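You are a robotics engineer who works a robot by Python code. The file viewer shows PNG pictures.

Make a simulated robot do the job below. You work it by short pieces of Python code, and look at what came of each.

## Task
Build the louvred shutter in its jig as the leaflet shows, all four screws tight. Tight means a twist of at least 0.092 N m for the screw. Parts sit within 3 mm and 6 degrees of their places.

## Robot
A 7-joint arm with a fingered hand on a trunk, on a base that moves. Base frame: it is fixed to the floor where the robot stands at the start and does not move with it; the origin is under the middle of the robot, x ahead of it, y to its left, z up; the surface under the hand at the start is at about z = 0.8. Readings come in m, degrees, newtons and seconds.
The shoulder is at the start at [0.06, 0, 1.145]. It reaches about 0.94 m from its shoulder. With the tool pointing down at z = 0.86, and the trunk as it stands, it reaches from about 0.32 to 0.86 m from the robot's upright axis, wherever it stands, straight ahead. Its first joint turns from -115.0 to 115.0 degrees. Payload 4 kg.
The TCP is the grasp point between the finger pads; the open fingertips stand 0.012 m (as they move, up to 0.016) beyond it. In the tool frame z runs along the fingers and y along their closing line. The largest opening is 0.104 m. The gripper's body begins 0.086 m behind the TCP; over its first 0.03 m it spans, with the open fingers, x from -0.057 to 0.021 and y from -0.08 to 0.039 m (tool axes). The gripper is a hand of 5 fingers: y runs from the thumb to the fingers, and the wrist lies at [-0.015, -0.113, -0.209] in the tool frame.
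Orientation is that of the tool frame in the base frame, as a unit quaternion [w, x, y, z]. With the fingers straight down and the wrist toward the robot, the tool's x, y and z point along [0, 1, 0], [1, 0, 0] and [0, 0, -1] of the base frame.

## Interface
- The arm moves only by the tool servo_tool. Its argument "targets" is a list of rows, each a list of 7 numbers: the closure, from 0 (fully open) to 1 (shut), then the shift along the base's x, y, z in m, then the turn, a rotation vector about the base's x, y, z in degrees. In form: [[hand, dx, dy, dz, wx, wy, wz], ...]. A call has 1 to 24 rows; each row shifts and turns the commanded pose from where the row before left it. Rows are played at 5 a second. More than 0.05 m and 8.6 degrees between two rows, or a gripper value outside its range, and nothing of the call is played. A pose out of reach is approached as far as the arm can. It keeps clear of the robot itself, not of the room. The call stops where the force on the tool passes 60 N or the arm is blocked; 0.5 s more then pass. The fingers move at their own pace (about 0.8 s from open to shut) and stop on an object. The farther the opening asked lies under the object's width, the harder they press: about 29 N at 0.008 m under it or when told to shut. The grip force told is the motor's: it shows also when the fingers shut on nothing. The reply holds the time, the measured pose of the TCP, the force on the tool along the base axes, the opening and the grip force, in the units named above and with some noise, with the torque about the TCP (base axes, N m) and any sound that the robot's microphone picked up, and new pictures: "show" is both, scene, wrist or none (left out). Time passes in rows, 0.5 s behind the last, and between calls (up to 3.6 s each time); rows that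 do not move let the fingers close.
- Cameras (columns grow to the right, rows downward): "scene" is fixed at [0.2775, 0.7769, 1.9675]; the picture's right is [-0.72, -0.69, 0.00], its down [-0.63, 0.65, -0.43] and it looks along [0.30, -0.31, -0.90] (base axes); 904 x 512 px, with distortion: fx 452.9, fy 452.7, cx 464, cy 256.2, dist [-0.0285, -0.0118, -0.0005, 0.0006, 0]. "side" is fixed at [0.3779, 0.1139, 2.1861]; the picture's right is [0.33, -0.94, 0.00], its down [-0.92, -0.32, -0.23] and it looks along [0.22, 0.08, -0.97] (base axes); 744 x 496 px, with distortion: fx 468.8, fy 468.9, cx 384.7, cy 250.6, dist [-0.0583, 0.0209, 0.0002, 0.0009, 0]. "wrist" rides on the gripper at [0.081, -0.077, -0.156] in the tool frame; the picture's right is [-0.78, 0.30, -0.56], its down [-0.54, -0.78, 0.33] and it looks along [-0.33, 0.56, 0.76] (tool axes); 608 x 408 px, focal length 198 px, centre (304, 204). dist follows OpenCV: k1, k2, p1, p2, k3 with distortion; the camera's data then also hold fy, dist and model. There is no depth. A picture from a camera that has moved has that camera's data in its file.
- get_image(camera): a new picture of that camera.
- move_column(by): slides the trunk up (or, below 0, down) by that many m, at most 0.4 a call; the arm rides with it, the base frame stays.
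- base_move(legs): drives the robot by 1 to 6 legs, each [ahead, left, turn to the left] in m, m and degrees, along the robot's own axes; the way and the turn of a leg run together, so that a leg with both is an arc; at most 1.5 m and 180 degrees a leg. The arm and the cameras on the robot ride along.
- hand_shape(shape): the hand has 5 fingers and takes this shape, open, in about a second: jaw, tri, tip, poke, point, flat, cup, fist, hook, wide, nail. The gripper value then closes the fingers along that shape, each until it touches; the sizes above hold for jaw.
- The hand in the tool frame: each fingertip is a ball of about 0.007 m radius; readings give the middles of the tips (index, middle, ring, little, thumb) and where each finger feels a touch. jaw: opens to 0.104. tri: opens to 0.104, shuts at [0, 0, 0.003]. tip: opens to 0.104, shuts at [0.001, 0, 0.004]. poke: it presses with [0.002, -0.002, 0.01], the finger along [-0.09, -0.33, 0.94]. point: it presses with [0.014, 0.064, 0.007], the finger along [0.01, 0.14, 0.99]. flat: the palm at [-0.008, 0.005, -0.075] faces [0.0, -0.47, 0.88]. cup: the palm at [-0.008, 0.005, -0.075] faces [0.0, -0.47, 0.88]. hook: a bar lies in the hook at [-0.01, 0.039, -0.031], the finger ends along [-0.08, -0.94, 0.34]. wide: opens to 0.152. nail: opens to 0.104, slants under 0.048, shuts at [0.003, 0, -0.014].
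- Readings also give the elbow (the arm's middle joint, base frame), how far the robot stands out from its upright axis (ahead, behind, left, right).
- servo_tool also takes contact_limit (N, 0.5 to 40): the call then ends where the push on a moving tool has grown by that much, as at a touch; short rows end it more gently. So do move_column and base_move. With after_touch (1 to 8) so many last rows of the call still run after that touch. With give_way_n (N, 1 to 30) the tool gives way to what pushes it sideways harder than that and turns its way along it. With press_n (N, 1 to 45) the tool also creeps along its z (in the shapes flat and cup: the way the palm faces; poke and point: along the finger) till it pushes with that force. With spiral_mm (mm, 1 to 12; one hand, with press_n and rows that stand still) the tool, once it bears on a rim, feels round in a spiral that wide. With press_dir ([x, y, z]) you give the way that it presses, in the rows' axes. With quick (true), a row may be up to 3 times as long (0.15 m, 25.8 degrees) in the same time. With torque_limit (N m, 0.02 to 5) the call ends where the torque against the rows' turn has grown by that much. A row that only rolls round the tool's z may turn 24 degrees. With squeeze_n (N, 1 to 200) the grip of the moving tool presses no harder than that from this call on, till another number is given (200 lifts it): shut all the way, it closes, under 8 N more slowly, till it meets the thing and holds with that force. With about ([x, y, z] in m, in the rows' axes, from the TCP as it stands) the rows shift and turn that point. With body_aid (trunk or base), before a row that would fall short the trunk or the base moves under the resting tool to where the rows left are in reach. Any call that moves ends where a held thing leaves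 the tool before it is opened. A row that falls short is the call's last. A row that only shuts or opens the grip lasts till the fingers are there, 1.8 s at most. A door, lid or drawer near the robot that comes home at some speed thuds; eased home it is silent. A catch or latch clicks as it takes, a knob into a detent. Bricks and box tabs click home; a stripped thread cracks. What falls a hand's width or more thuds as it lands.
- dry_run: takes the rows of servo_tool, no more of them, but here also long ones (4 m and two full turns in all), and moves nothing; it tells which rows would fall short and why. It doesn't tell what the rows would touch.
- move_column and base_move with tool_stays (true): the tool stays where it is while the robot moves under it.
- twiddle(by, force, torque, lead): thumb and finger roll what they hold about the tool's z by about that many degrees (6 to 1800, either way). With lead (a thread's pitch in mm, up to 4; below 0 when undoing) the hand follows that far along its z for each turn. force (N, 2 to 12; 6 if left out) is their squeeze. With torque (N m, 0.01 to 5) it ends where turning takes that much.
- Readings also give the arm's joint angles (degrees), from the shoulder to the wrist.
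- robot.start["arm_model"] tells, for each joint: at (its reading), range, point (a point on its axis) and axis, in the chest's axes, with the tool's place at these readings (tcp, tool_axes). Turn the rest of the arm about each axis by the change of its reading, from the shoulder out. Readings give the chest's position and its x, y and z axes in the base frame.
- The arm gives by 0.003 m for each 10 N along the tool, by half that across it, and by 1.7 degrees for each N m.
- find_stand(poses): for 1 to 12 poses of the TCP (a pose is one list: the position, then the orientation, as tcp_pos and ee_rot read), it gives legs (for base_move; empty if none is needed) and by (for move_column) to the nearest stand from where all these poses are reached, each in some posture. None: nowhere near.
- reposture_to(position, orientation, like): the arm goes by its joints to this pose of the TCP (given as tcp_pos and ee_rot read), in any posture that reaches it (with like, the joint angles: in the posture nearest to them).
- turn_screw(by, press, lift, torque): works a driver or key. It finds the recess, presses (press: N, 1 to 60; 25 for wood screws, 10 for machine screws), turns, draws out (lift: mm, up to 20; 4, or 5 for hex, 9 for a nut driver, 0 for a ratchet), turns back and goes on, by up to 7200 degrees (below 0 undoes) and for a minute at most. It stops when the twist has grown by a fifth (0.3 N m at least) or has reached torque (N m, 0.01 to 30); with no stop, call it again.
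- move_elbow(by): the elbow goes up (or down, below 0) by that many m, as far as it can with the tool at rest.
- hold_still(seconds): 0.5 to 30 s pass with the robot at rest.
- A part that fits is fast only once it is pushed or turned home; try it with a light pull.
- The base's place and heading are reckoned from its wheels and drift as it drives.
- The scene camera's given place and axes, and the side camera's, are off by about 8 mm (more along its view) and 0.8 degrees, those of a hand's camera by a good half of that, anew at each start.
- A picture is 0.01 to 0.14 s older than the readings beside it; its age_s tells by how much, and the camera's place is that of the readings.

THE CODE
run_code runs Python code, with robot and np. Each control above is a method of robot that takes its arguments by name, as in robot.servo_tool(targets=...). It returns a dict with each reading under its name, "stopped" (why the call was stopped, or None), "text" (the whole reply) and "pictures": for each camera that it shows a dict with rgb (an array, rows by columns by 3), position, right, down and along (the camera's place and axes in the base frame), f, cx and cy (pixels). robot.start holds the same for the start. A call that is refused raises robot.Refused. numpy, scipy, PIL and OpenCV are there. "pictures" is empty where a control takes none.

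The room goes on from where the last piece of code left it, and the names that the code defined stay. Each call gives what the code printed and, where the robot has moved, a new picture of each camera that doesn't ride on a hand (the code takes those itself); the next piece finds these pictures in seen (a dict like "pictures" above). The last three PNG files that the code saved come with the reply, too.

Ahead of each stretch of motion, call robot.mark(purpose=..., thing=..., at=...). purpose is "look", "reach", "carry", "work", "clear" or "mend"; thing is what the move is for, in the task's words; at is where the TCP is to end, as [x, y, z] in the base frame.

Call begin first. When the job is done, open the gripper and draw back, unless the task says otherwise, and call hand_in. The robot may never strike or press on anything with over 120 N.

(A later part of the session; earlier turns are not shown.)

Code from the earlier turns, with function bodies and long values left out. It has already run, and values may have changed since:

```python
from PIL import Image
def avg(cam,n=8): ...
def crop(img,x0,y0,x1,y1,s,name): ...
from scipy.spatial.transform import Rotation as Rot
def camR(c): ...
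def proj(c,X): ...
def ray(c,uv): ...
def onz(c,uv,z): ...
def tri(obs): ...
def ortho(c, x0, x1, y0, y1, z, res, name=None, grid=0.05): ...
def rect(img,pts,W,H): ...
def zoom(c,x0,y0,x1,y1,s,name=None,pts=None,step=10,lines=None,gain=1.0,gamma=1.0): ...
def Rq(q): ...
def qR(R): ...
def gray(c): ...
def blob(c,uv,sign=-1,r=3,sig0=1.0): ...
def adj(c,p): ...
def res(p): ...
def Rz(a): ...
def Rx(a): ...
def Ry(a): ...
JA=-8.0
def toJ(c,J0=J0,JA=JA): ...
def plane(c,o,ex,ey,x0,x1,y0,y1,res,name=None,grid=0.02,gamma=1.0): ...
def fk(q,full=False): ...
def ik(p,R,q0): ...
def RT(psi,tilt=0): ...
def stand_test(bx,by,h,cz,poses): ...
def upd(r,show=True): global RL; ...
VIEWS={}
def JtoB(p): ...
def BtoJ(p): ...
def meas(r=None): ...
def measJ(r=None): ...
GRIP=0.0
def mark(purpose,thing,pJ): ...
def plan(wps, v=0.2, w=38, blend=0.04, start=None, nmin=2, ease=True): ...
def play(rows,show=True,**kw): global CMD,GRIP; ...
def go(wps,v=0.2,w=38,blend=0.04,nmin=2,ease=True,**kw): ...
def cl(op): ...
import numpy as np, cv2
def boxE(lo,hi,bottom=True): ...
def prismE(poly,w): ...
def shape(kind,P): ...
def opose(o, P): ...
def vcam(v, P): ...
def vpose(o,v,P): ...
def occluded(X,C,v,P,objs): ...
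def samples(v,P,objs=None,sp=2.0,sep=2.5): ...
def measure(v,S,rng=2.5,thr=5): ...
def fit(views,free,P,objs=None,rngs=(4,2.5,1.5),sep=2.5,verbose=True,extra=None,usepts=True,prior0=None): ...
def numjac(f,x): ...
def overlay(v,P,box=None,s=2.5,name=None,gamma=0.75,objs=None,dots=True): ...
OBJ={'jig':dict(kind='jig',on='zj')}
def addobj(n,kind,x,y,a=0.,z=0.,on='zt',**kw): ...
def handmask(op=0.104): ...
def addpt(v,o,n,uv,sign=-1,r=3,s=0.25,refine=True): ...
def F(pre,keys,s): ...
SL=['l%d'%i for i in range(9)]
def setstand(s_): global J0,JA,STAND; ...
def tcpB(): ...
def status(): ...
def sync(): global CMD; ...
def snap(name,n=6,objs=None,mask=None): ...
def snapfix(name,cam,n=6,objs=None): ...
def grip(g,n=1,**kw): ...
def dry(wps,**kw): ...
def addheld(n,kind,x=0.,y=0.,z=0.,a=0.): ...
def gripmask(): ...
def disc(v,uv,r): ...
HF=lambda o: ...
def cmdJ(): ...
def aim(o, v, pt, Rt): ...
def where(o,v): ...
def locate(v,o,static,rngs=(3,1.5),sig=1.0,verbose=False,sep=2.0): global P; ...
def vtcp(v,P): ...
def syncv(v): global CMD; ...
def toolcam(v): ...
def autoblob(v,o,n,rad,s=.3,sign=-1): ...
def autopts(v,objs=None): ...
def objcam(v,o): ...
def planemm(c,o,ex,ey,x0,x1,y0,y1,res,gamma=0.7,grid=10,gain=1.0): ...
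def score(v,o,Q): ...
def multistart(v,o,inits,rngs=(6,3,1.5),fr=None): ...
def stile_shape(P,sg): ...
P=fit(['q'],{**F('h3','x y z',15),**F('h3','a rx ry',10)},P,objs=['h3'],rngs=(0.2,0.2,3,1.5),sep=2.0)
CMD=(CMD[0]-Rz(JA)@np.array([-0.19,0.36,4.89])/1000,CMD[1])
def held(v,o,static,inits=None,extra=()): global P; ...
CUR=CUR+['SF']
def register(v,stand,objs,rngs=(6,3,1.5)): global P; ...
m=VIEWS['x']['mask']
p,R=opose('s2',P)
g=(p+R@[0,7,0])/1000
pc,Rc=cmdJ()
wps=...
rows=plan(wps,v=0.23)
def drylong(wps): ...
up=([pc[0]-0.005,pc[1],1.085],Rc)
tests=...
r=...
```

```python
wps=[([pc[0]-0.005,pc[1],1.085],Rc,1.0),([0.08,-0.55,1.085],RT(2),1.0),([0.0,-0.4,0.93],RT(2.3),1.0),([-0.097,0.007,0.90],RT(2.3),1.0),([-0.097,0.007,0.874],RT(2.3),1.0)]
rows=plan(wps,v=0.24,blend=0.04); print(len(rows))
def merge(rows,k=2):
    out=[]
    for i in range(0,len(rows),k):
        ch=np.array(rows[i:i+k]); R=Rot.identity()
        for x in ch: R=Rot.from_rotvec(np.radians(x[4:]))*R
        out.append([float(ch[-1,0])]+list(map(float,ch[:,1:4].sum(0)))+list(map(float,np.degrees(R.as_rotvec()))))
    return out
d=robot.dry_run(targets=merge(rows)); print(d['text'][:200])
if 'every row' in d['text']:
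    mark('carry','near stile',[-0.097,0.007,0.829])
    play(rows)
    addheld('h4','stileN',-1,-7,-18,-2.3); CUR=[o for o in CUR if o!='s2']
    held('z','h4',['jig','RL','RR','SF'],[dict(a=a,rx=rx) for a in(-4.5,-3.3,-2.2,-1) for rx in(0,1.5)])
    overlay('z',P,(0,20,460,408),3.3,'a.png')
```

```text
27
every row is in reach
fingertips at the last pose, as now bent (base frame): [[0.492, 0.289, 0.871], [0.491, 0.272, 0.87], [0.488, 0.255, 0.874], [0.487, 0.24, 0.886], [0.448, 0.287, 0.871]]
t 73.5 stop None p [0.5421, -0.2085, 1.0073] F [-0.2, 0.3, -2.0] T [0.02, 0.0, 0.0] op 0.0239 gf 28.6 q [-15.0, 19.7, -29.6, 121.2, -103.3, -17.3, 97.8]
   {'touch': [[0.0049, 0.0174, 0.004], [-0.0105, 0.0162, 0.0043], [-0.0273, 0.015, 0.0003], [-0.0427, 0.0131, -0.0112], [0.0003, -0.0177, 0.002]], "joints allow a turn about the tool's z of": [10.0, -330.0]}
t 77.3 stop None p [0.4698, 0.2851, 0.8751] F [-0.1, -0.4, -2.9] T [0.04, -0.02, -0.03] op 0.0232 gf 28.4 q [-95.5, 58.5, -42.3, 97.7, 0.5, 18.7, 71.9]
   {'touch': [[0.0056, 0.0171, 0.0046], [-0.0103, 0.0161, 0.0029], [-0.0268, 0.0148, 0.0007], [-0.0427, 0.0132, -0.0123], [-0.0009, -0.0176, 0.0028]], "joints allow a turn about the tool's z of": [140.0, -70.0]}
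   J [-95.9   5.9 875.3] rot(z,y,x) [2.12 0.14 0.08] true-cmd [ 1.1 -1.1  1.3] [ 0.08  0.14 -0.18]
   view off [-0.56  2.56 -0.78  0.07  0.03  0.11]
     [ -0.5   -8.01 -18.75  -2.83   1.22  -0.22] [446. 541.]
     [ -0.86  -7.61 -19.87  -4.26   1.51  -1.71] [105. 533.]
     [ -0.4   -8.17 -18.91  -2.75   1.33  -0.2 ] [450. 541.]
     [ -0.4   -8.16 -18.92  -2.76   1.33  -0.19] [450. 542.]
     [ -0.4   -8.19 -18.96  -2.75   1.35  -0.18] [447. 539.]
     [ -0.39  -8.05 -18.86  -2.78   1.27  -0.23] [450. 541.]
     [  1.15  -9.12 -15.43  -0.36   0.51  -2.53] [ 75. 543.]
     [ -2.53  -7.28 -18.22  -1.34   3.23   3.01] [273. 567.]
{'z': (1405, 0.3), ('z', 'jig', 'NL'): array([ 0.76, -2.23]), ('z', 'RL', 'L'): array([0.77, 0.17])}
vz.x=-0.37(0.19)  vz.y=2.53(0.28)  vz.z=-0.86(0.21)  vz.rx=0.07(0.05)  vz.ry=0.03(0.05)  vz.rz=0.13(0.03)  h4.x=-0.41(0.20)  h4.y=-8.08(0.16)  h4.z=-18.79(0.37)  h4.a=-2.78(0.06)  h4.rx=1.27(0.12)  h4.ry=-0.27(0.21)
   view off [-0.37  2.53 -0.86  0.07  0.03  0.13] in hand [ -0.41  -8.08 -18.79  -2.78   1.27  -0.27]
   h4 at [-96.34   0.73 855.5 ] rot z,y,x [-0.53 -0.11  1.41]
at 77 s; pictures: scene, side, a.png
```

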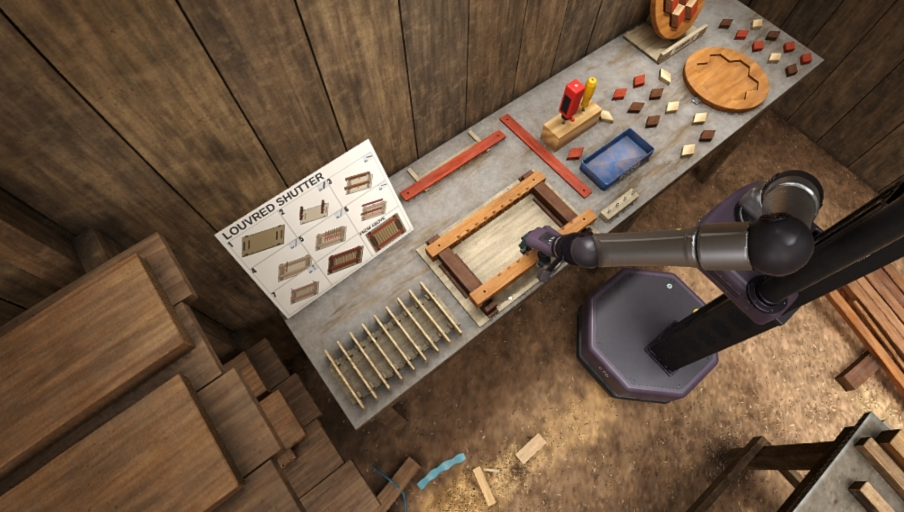

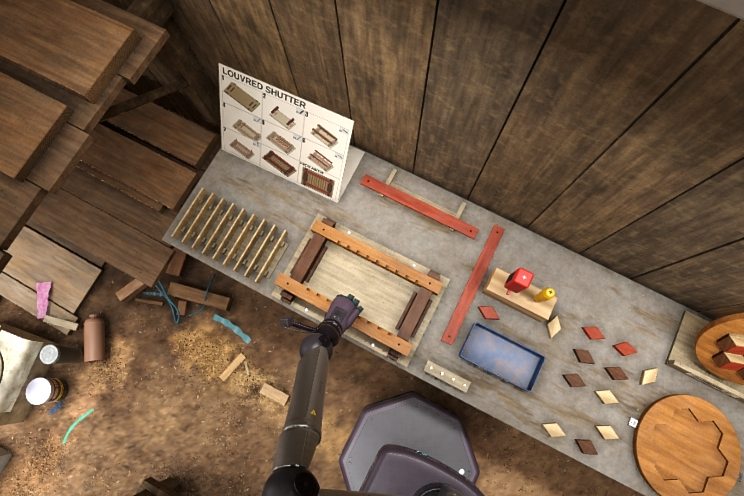

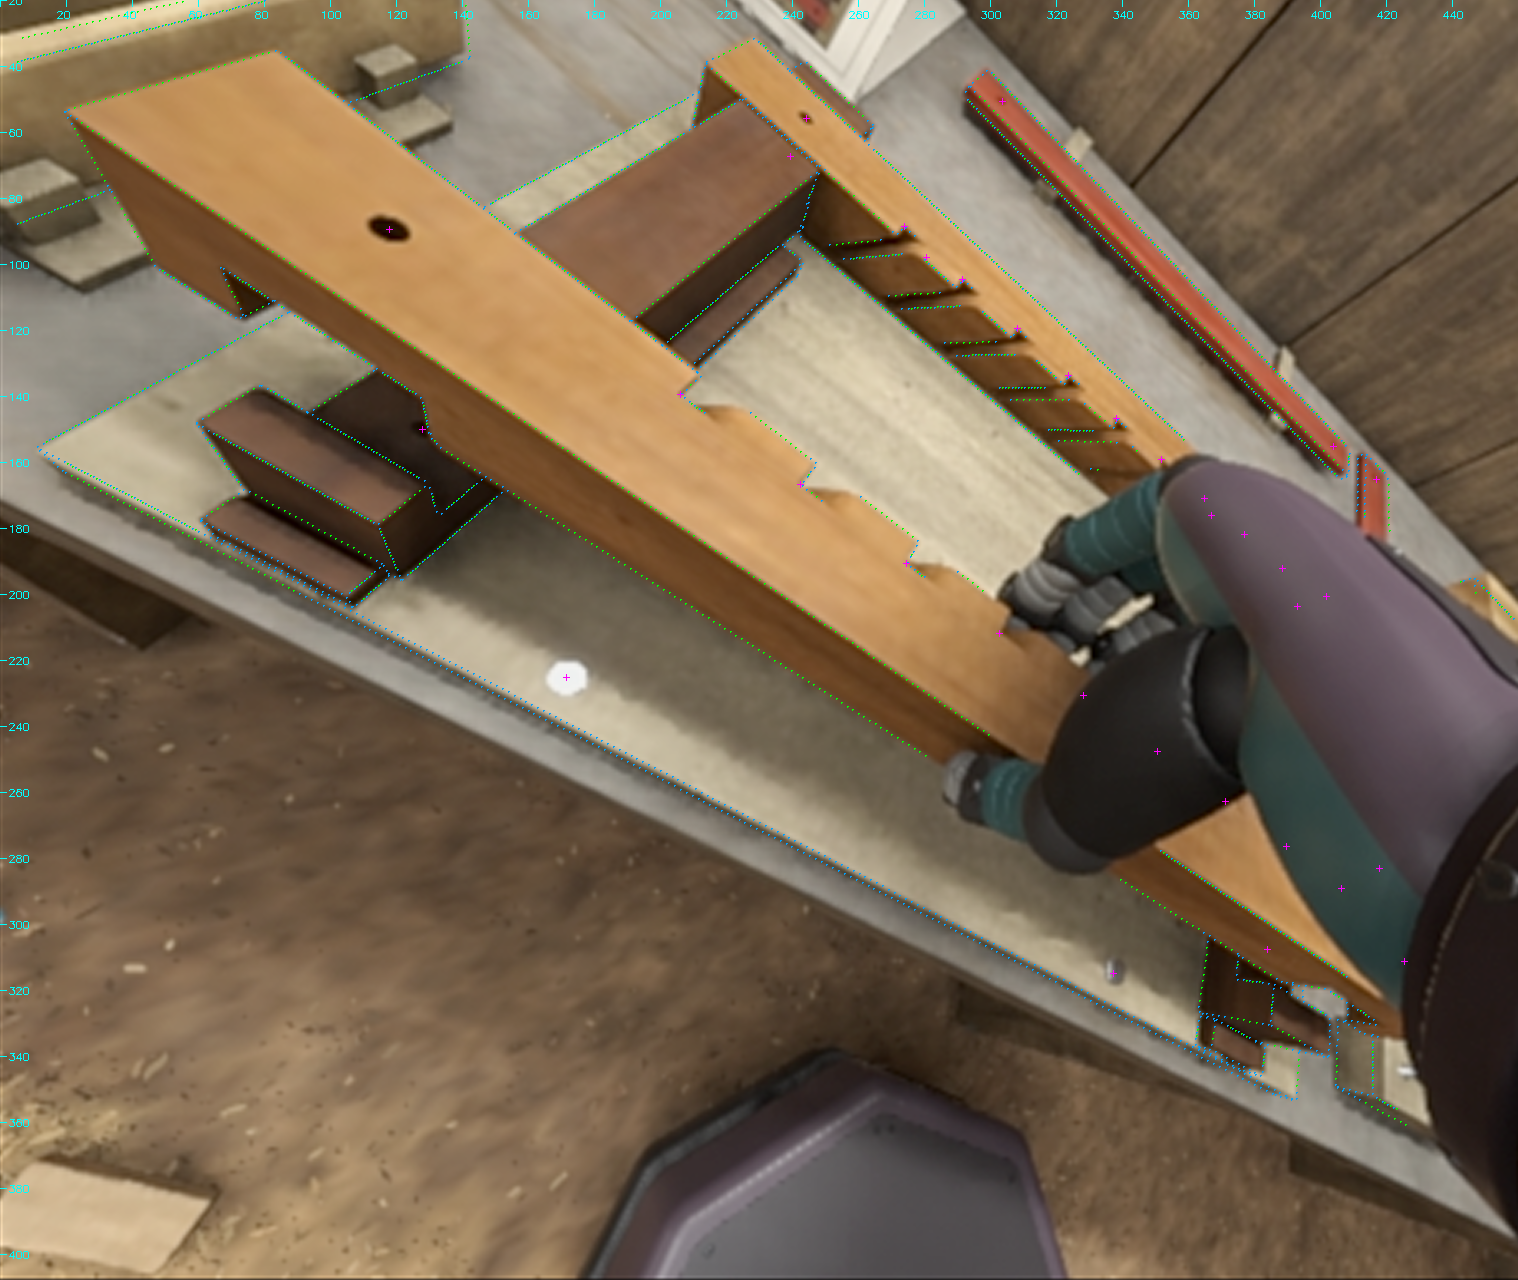

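```python
VIEWS['z']['pts'].pop(('jig','NL')); VIEWS['z']['pts'].pop(('RL','L'))
fr={**F('RL','x y',1),**F('RR','x y',1),'RL.a':.5,'RR.a':.5,**F('SF','x y z',1),'SF.a':.3}
for v in 'wxz': fr.update({**F('v'+v,'x y z',.8),**F('v'+v,'rx ry rz',.06)})
P=fit(list('wxz'),fr,P,objs=['jig','RL','RR','SF'],rngs=(2,1.5),sep=2)
locate('z','h4',['jig','RL','RR','SF'],rngs=(1.5,))
def hole(o,n):
    p,R=opose(o,P); return p+R@shape(OBJ[o]['kind'],P)[2][n]
a,b=hole('RL','L'),hole('RR','L'); print(a,b)
tN=(a+b)/2; aN=np.degrees((b[0]-a[0])/350)
syncv('z')
p1,R1=aim('h4','z',[tN[0],tN[1],849.5],Rz(aN))
go([(p1,R1,1.0)],v=0.02,w=2.5,nmin=4)
held('aa','h4',['jig','RL','RR','SF'],[dict(a=a,rx=1.2) for a in(-3.8,-2.8,-1.8)])
```

```text
{'w': (641, 0.23), 'x': (322, 0.32), 'z': (841, 0.35)}
RL.x=-0.18(0.15)  RL.y=175.25(0.12)  RR.x=0.23(0.27)  RR.y=-175.98(0.19)  RL.a=90.00(0.06)  RR.a=90.28(0.11)  SF.x=98.03(0.19)  SF.y=-0.07(0.17)  SF.z=0.23(0.28)  SF.a=0.02(0.06)  vw.x=0.65(0.40)  vw.y=-1.02(0.40)  vw.z=-0.22(0.28)  vw.rx=-0.10(0.05)  vw.ry=-0.00(0.05)  vw.rz=-0.10(0.04)  vx.x=-0.01(0.45)  vx.y=0.01(0.47)  vx.z=-0.47(0.68)  vx.rx=-0.01(0.05)  vx.ry=0.01(0.05)  vx.rz=0.03(0.05)  vz.x=-0.34(0.21)  vz.y=2.83(0.26)  vz.z=-0.75(0.22)  vz.rx=0.07(0.04)  vz.ry=0.09(0.05)  vz.rz=0.05(0.04)
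   view off [-0.39  2.88 -0.68  0.07  0.09  0.02] in hand [ -0.4   -8.09 -18.8   -2.78   1.27  -0.27]
   h4 at [-96.69   0.93 855.59] rot z,y,x [-0.64 -0.06  1.41]
[-97.92379359 175.25095789 827.39029472] [ -97.51042386 -176.45642328  827.39029472]
   seen-cmd [0.48 1.98 0.41] [ 0.14  0.23 -0.16]
t 78.6 stop None p [0.4702, 0.2831, 0.8687] F [-0.2, -0.9, -2.4] T [0.04, -0.01, -0.01] op 0.0231 gf 29.4 q [-95.4, 59.6, -42.1, 96.9, 0.1, 19.6, 71.6]
   {'touch': [[0.0065, 0.017, 0.0044], [-0.01, 0.0159, 0.0037], [-0.0273, 0.0149, -0.0002], [-0.0434, 0.0134, -0.0121], [-0.001, -0.018, 0.0021]], "joints allow a turn about the tool's z of": [140.0, -70.0]}
   J [-95.3   5.5 867.6] rot(z,y,x) [ 2.57  0.15 -1.45] true-cmd [ 2.4 -2.4 -0.5] [-0.19 -0.12 -0.27]
   view off [-0.7   2.28  0.68  0.02  0.1   0.06]
     [ -0.48  -8.25 -18.85  -3.37   1.05  -0.15] [464. 535.]
     [ -0.48  -8.25 -18.85  -3.37   1.05  -0.15] [464. 535.]
     [  1.45  -8.72 -19.39  -1.22   1.43   1.64] [103. 533.]
{'aa': (1310, 0.23), ('aa', 'RL', 'L'): array([ 0.74, -0.9 ])}
vaa.x=-0.65(0.19)  vaa.y=2.26(0.26)  vaa.z=0.70(0.21)  vaa.rx=0.03(0.05)  vaa.ry=0.11(0.05)  vaa.rz=0.07(0.03)  h4.x=-0.45(0.15)  h4.y=-8.15(0.16)  h4.z=-18.78(0.25)  h4.a=-3.38(0.04)  h4.rx=1.00(0.08)  h4.ry=-0.24(0.21)
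   view off [-0.65  2.26  0.7   0.03  0.11  0.07] in hand [ -0.45  -8.15 -18.78  -3.38   1.    -0.24]
   h4 at [-96.26  -0.7  849.53] rot z,y,x [-0.74  0.01 -0.43]
at 79 s; pictures: scene, side
```

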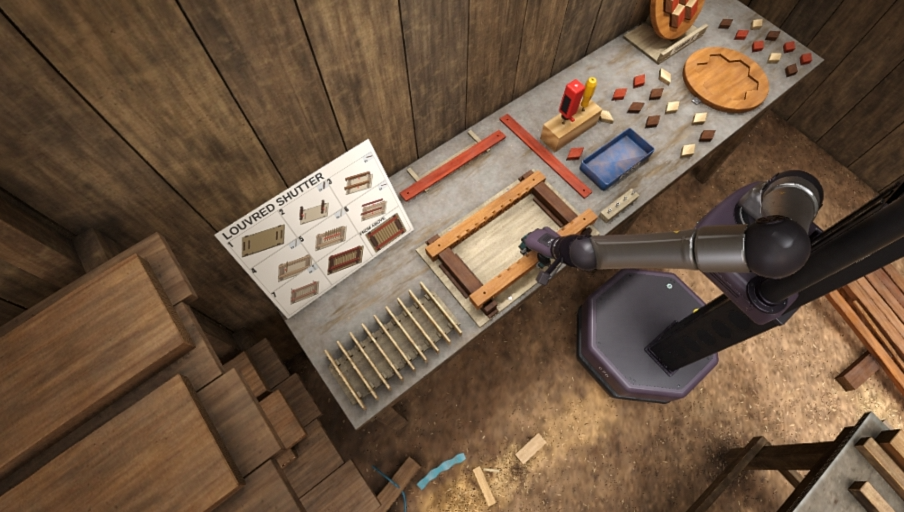

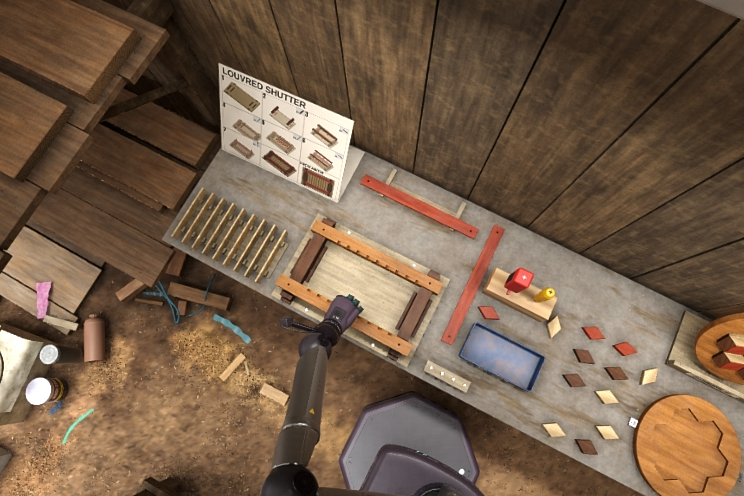

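```python
syncv('aa')
p1,R1=aim('h4','aa',[-97.8,-0.5,848],Rz(0.1)); p2,R2=aim('h4','aa',[-97.8,-0.5,833],Rz(0.1))
go([(p1,R1,1.0),(p2,R2,1.0)],v=0.018,w=2,blend=0.0005,ease=False,contact_limit=3)
held('ab','h4',['jig','RL','RR','SF'],[dict(a=a,rx=1.0) for a in(-4.2,-3.3,-2.4)])
overlay('ab',P,(0,20,460,408),3.3,'a.png')
```

```text
seen-cmd [ 1.53  0.02 -0.01] [-0.16 -0.01 -0.21]
t 80.4 stop None p [0.4696, 0.284, 0.8502] F [-0.2, -0.1, -3.3] T [0.03, -0.01, -0.02] op 0.0231 gf 28.9 q [-94.9, 61.4, -41.2, 97.1, 0.6, 16.7, 71.9]
   {'touch': [[0.0067, 0.0169, 0.0045], [-0.0103, 0.0159, 0.0043], [-0.0273, 0.0137, 0.0], [-0.0425, 0.0127, -0.0124], [-0.0001, -0.0182, 0.0021]], "joints allow a turn about the tool's z of": [140.0, -70.0]}
   J [-97.6   5.8 852.6] rot(z,y,x) [ 3.5   0.2  -0.91] true-cmd [ 0.2 -2.2  1. ] [ 0.09 -0.03  0.02]
   view off [-0.05  1.85 -0.48  0.04  0.14  0.03]
     [ -0.72  -7.82 -18.73  -4.5    0.8   -0.06] [446. 532.]
     [ -0.72  -7.82 -18.73  -4.5    0.8   -0.06] [446. 532.]
     [  1.72  -8.23 -19.92  -2.     1.39   0.87] [ 78. 493.]
{'ab': (1386, 0.26), ('ab', 'jig', 'NR'): array([ 1.47, -2.04])}
vab.x=-0.79(0.19)  vab.y=1.83(0.25)  vab.z=-0.50(0.21)  vab.rx=-0.01(0.05)  vab.ry=0.08(0.04)  vab.rz=0.09(0.03)  h4.x=-0.76(0.26)  h4.y=-7.67(0.17)  h4.z=-18.50(0.44)  h4.a=-4.54(0.07)  h4.rx=0.69(0.14)  h4.ry=-0.17(0.24)
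   view off [-0.79  1.83 -0.5  -0.01  0.08  0.09] in hand [ -0.76  -7.67 -18.5   -4.54   0.69  -0.17]
   h4 at [-98.82  -0.23 833.66] rot z,y,x [-0.95  0.1  -0.23]
at 80 s; pictures: scene, side, a.png
```

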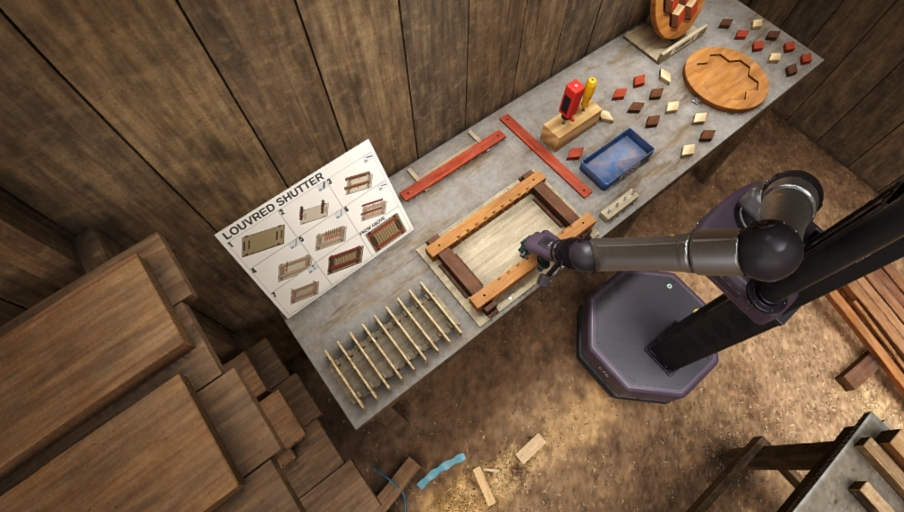

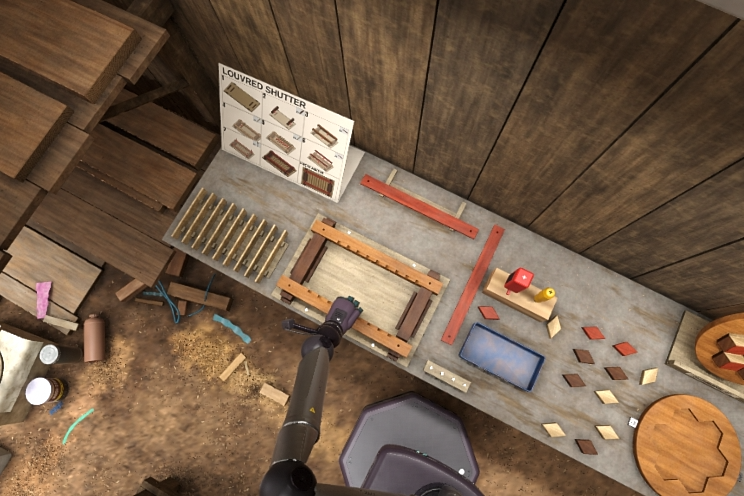

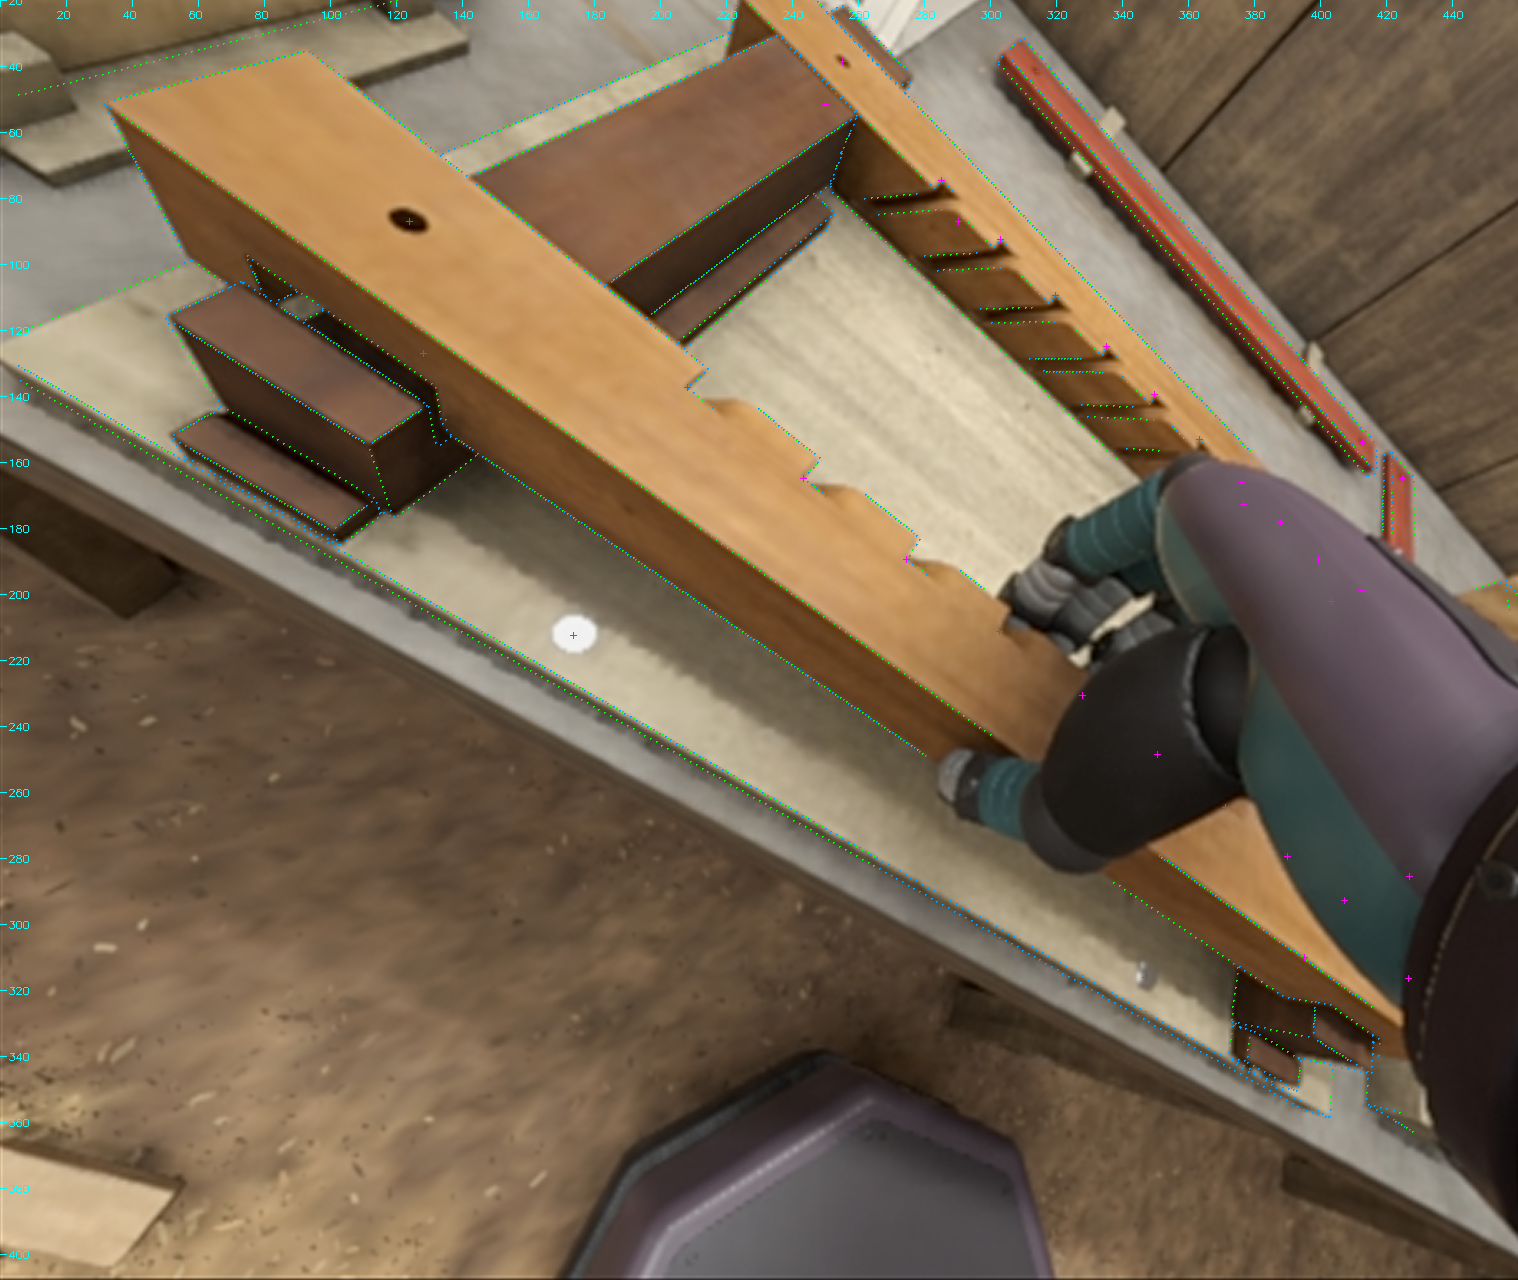

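```python
syncv('ab')
p1,R1=aim('h4','ab',[-97.8,-0.4,831],Rz(0.3)); p2,R2=aim('h4','ab',[-97.8,-0.4,807],Rz(0.3))
go([(p1,R1,1.0),(p2,R2,1.0)],v=0.02,w=3,blend=0.0005,ease=False,contact_limit=10)
held('ac','h4',['jig','RL','RR','SF'],[dict(a=a,rx=0.7) for a in(-5.5,-4.6,-3.6)])
overlay('ac',P,(0,0,460,408),3.3,'a.png')
```

```text
seen-cmd [-0.67 -0.23  0.39] [0.09 0.05 0.11]
t 82.5 stop None p [0.4692, 0.2831, 0.8294] F [1.6, -0.8, 4.9] T [-0.06, -0.04, 0.06] op 0.0231 gf 29.0 q [-94.1, 64.5, -40.1, 96.3, 1.0, 14.1, 72.0]
   {'touch': [[0.0064, 0.0168, 0.0043], [-0.0096, 0.0161, 0.004], [-0.0266, 0.0131, -0.0001], [-0.0418, 0.0127, -0.0125], [0.0, -0.0186, 0.0027]], "joints allow a turn about the tool's z of": [140.0, -360.0]}
   J [-95.6   6.5 829.1] rot(z,y,x) [ 4.7   0.09 -0.87] true-cmd [ 2.  -1.1  3.7] [-0.18 -0.08 -0.14]
   view off [-1.12  1.53 -0.31 -0.08  0.1   0.06]
     [ -0.8   -7.46 -18.27  -4.73   1.1   -0.15] [392. 455.]
     [ -0.8   -7.46 -18.28  -4.73   1.1   -0.15] [393. 453.]
     [ -0.8   -7.56 -18.4   -4.7    1.17  -0.09] [390. 451.]
{'ac': (1365, 0.28)}
vac.x=-2.12(0.12)  vac.y=1.25(0.22)  vac.z=-0.11(0.16)  vac.rx=-0.05(0.04)  vac.ry=0.06(0.04)  vac.rz=0.10(0.03)  h4.x=-0.77(0.27)  h4.y=-7.21(0.24)  h4.z=-18.17(0.46)  h4.a=-4.77(0.07)  h4.rx=0.98(0.14)  h4.ry=-0.18(0.31)
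   view off [-2.12  1.25 -0.11 -0.05  0.06  0.1 ] in hand [ -0.77  -7.21 -18.17  -4.77   0.98  -0.18]
   h4 at [-97.97   0.15 810.95] rot z,y,x [ 0.02 -0.04  0.05]
at 83 s; pictures: scene, side, a.png
```

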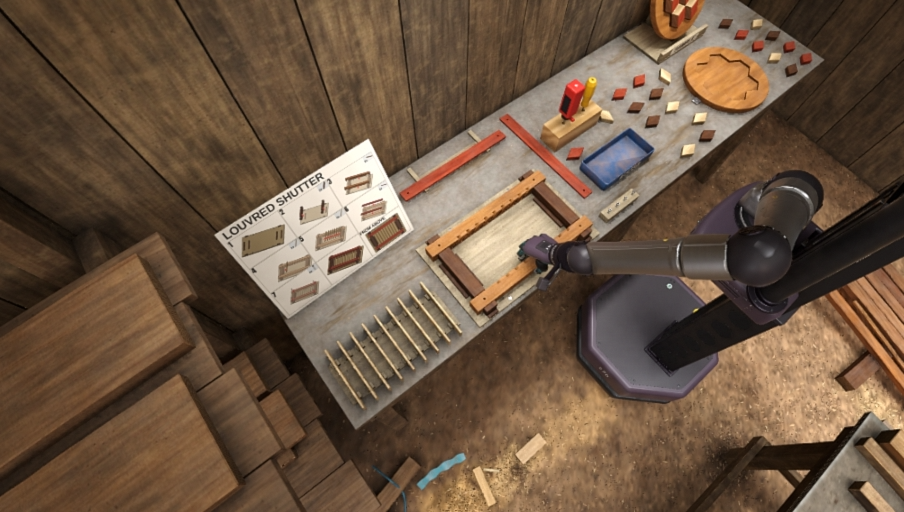

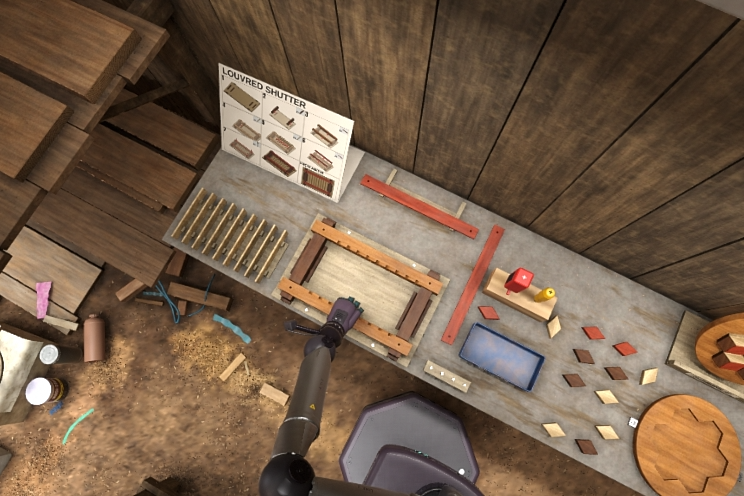

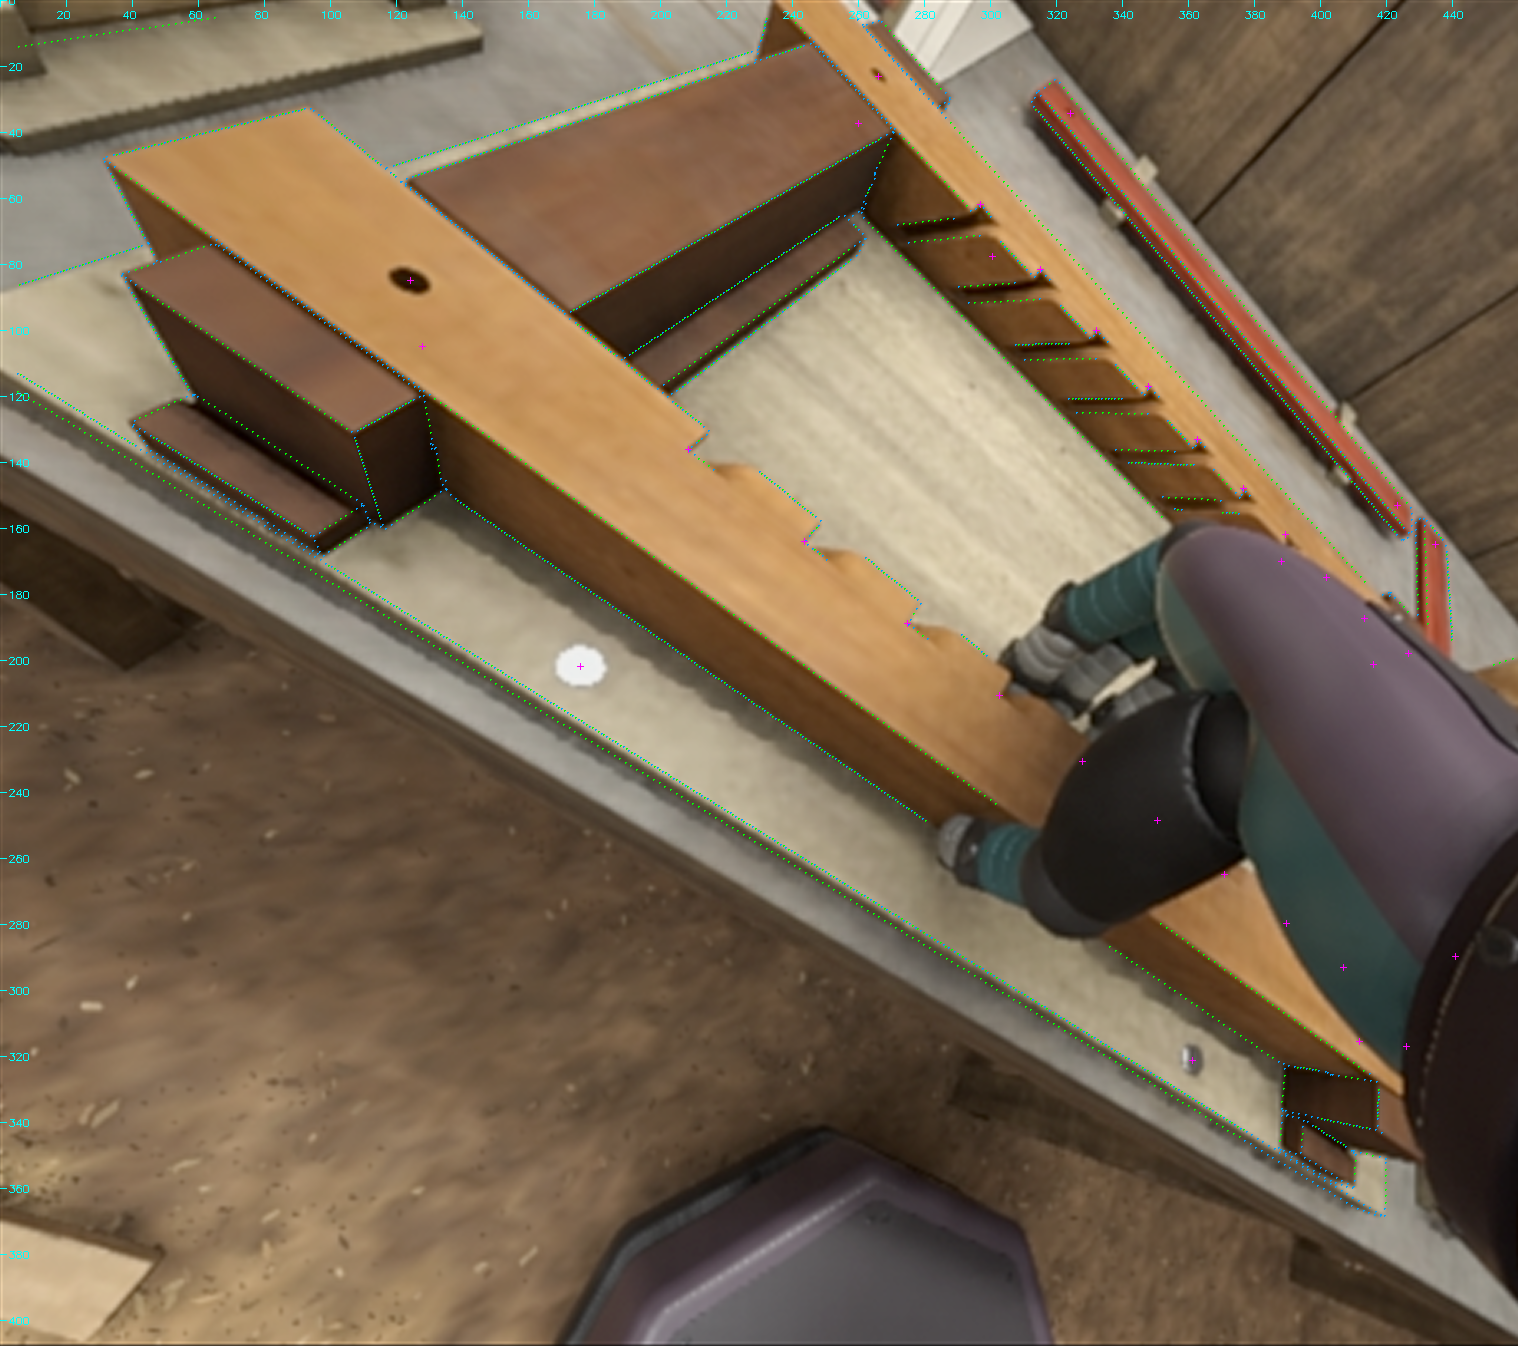

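```python
print(tri([(vcam('S0',P),np.array([160,234.])),(vcam('D0',P),np.array([170,30.]))]), tri([(vcam('S0',P),np.array([193,345.])),(vcam('a',P),np.array([89.5,103.]))]))
pc,Rc=cmdJ(); pc=pc+[0,0,0.0037]
mark('clear','near stile',[-0.06,0.02,0.95])
go([(pc,Rc,None)],nmin=1,ease=False,show=False) if False else None
grip(cl(0.05))
addobj('SN','stileN',-97.9,0.0,0.03,z=0.4,on='zj'); CUR=CUR+['SN']
go([([pc[0],pc[1],0.875],Rc,None),([-0.03,0.03,0.96],RT(8),None)],v=0.16,blend=0.025)
snap('ad'); locate('ad',None,['jig','RL','RR','SF','SN'],rngs=(4,2,1.5),sig=2); syncv('ad')
mark('reach','slats',[-0.06,0.46,0.96])
r=upd(robot.base_move(legs=[[-0.03,0.43,0.0]])); print(r['robot x, y, heading'])
for k in 'xya': P['C.'+k]=P['A.'+k]
setstand('C'); sync()
snap('ae'); overlay('ae',P,None,2.5,'a.png')
```

```text
(array([ 300.97454681,  675.43190101, 1203.26316972]), [array([-1.04, -0.55]), array([0.2 , 0.86])]) (array([364.98839045, 946.13950301, 389.1867972 ]), [array([24.53, 27.18]), array([ 18.83, -27.26])])
t 84.5 stop None p [0.4703, 0.2831, 0.8295] F [-0.3, 0.2, 0.0] T [0.0, 0.01, 0.04] op 0.0502 gf 0.1 q [-94.1, 64.3, -40.1, 96.4, 1.0, 14.2, 71.9]
   {'mean force': [0.48, -0.37, -0.7], "joints allow a turn about the tool's z of": [140.0, -360.0]}
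   J [-95.8   6.3 829.7] rot(z,y,x) [ 4.6   0.09 -0.9 ] true-cmd [ 1.9 -1.2  4.2] [-0.21 -0.07 -0.24]
t 86.4 stop None p [0.5393, 0.297, 0.9602] F [0.4, -0.2, 0.6] T [0.0, 0.02, 0.05] op 0.0502 gf 0.1 q [-84.0, 49.3, -38.4, 89.0, -3.5, 25.4, 57.5]
   {"joints allow a turn about the tool's z of": [110.0, -180.0]}
   J [-28.6  27.5 960.9] rot(z,y,x) [ 8.03 -0.01 -0.29] true-cmd [ 1.4 -2.5  0.9] [-0.29 -0.01  0.03]
   view off [-0.84  2.65 -1.47 -0.07  0.12 -0.01]
   seen-cmd [ 0.19 -0.09 -0.7 ] [-0.36  0.11  0.02]
t 89.5 stop None p [0.5609, 0.7337, 0.9593] F [-0.1, 0.1, 0.5] T [0.0, -0.03, -0.04] op 0.0502 gf 0.1 q [-84.0, 49.3, -38.4, 88.9, -3.4, 25.4, 57.6]
[0.0745, 0.3338, -7.2]
at 90 s; pictures: scene, side, a.png
```

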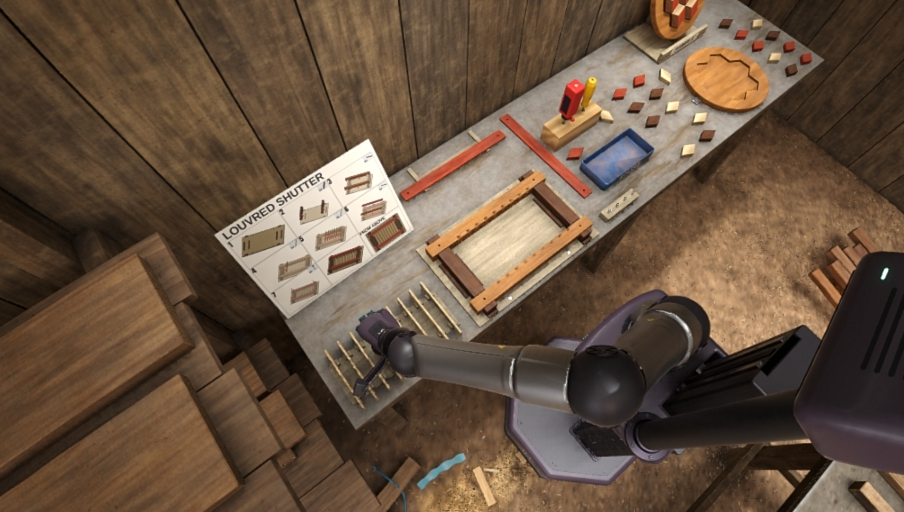

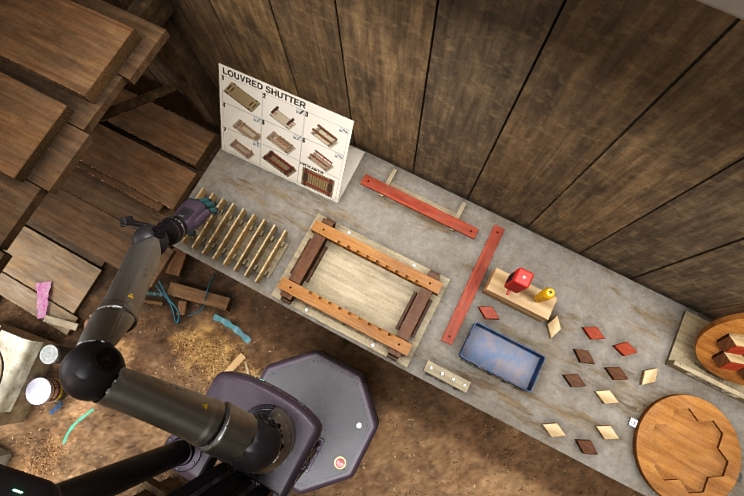

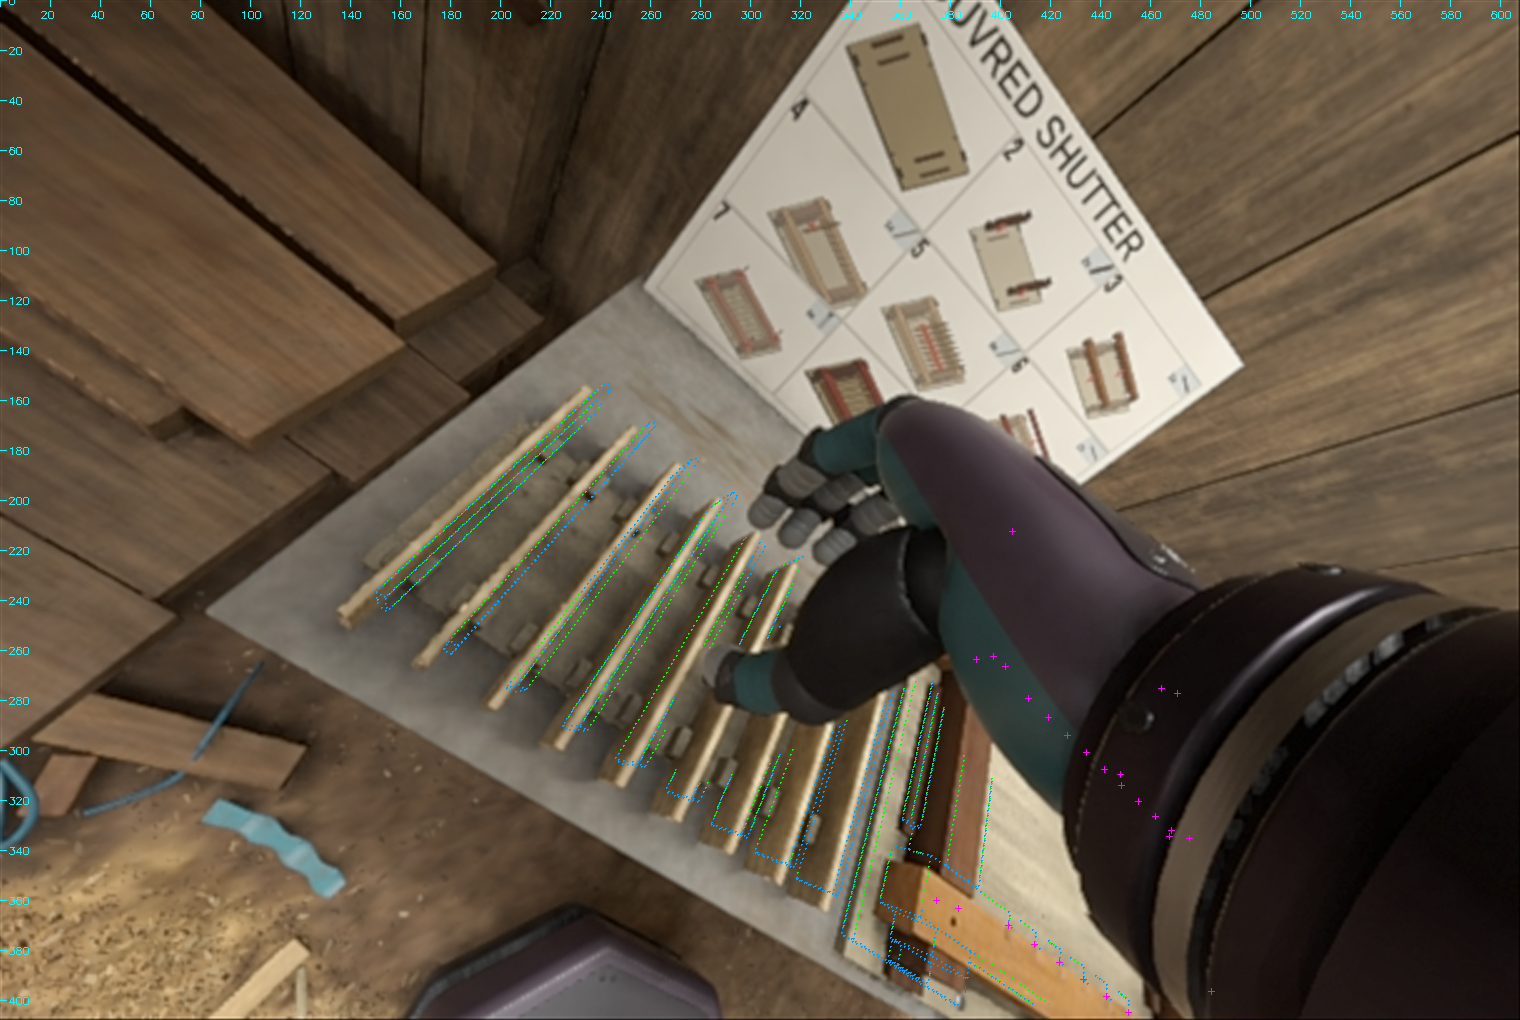

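```python
c=vcam('ae',P)
A=np.array([hole('SN','L'),[-42-87.5,P['l8.y'],840],[-42+87.5,P['l8.y'],840],[-42-87.5,P['l0.y'],840]])
B=np.array([onz(c,np.array(uv),z) for uv,z in zip([(381.5,368.5),(136,243.5),(235,154.5),(330,363)],A[:,2])])
print(B-A)
d=(B-A).mean(0); P['C.x']+=(Rz(JA)@d)[0]; P['C.y']+=(Rz(JA)@d)[1]
# chamfered slat model
P.update(lT=5.0,lC=1.2,lH=2.5,lW=36.,lL=175.)
def slat_shape(P):
    t,c,h,W,L=P['lT']/2,P['lC'],P['lH'],P['lW'],P['lL']/2
    poly=[(t-c,0),(t,-h),(t,-W+h),(t-c,-W),(c-t,-W),(-t,-W+h),(-t,-h),(c-t,0)]; E=[]
    for i,a in enumerate(poly):
        b=poly[(i+1)%8]; E+=[[(-L,)+a,(L,)+a],[(-L,)+a,(-L,)+b],[(L,)+a,(L,)+b]]
    B=[[(-L,-t,-W+h),(L,t,-h)],[(-L,c-t,-W),(L,t-c,0)],[(-L,c/2-t,-W+h/2),(L,t-c/2,-h/2)]]
    return np.array(E,float),np.array(B,float),{}
register('ae','C',['jig','RL','SN']+SL,rngs=(4,2.5,1.5)); syncv('ae')
overlay('ae',P,(100,130,460,408),4,'a.png')
a=zoom(VIEWS['S0'],100,220,340,512,3,step=20); b=zoom(VIEWS['D0'],0,0,240,292,3,step=20)
Image.fromarray(np.hstack([a,b])).save('b.png')
zoom(VIEWS['d'],80,195,300,330,7,'c.png',gamma=.8)
```

```text
[[ -8.64904537   2.24283356   0.        ]
 [-12.48618425   6.27286876   0.        ]
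 [-13.14420127   7.07493578   0.        ]
 [ -9.46318869   4.33993627   0.        ]]
{'ae': (1168, 0.27)}
C.x=561.49(0.26)  C.y=270.65(0.09)  C.a=-7.20(0.07)
{'ae': (1164, 0.28)}
C.x=561.40(0.34)  C.y=271.58(0.23)  C.a=-7.23(0.07)  vae.z=-0.00(0.26)  vae.rx=0.15(0.04)  vae.ry=-0.01(0.06)
   seen-cmd [ 0.04  0.42 -0.17] [ 0.15 -0.01  0.  ]
at 90 s; pictures: a.png, b.png, c.png
```

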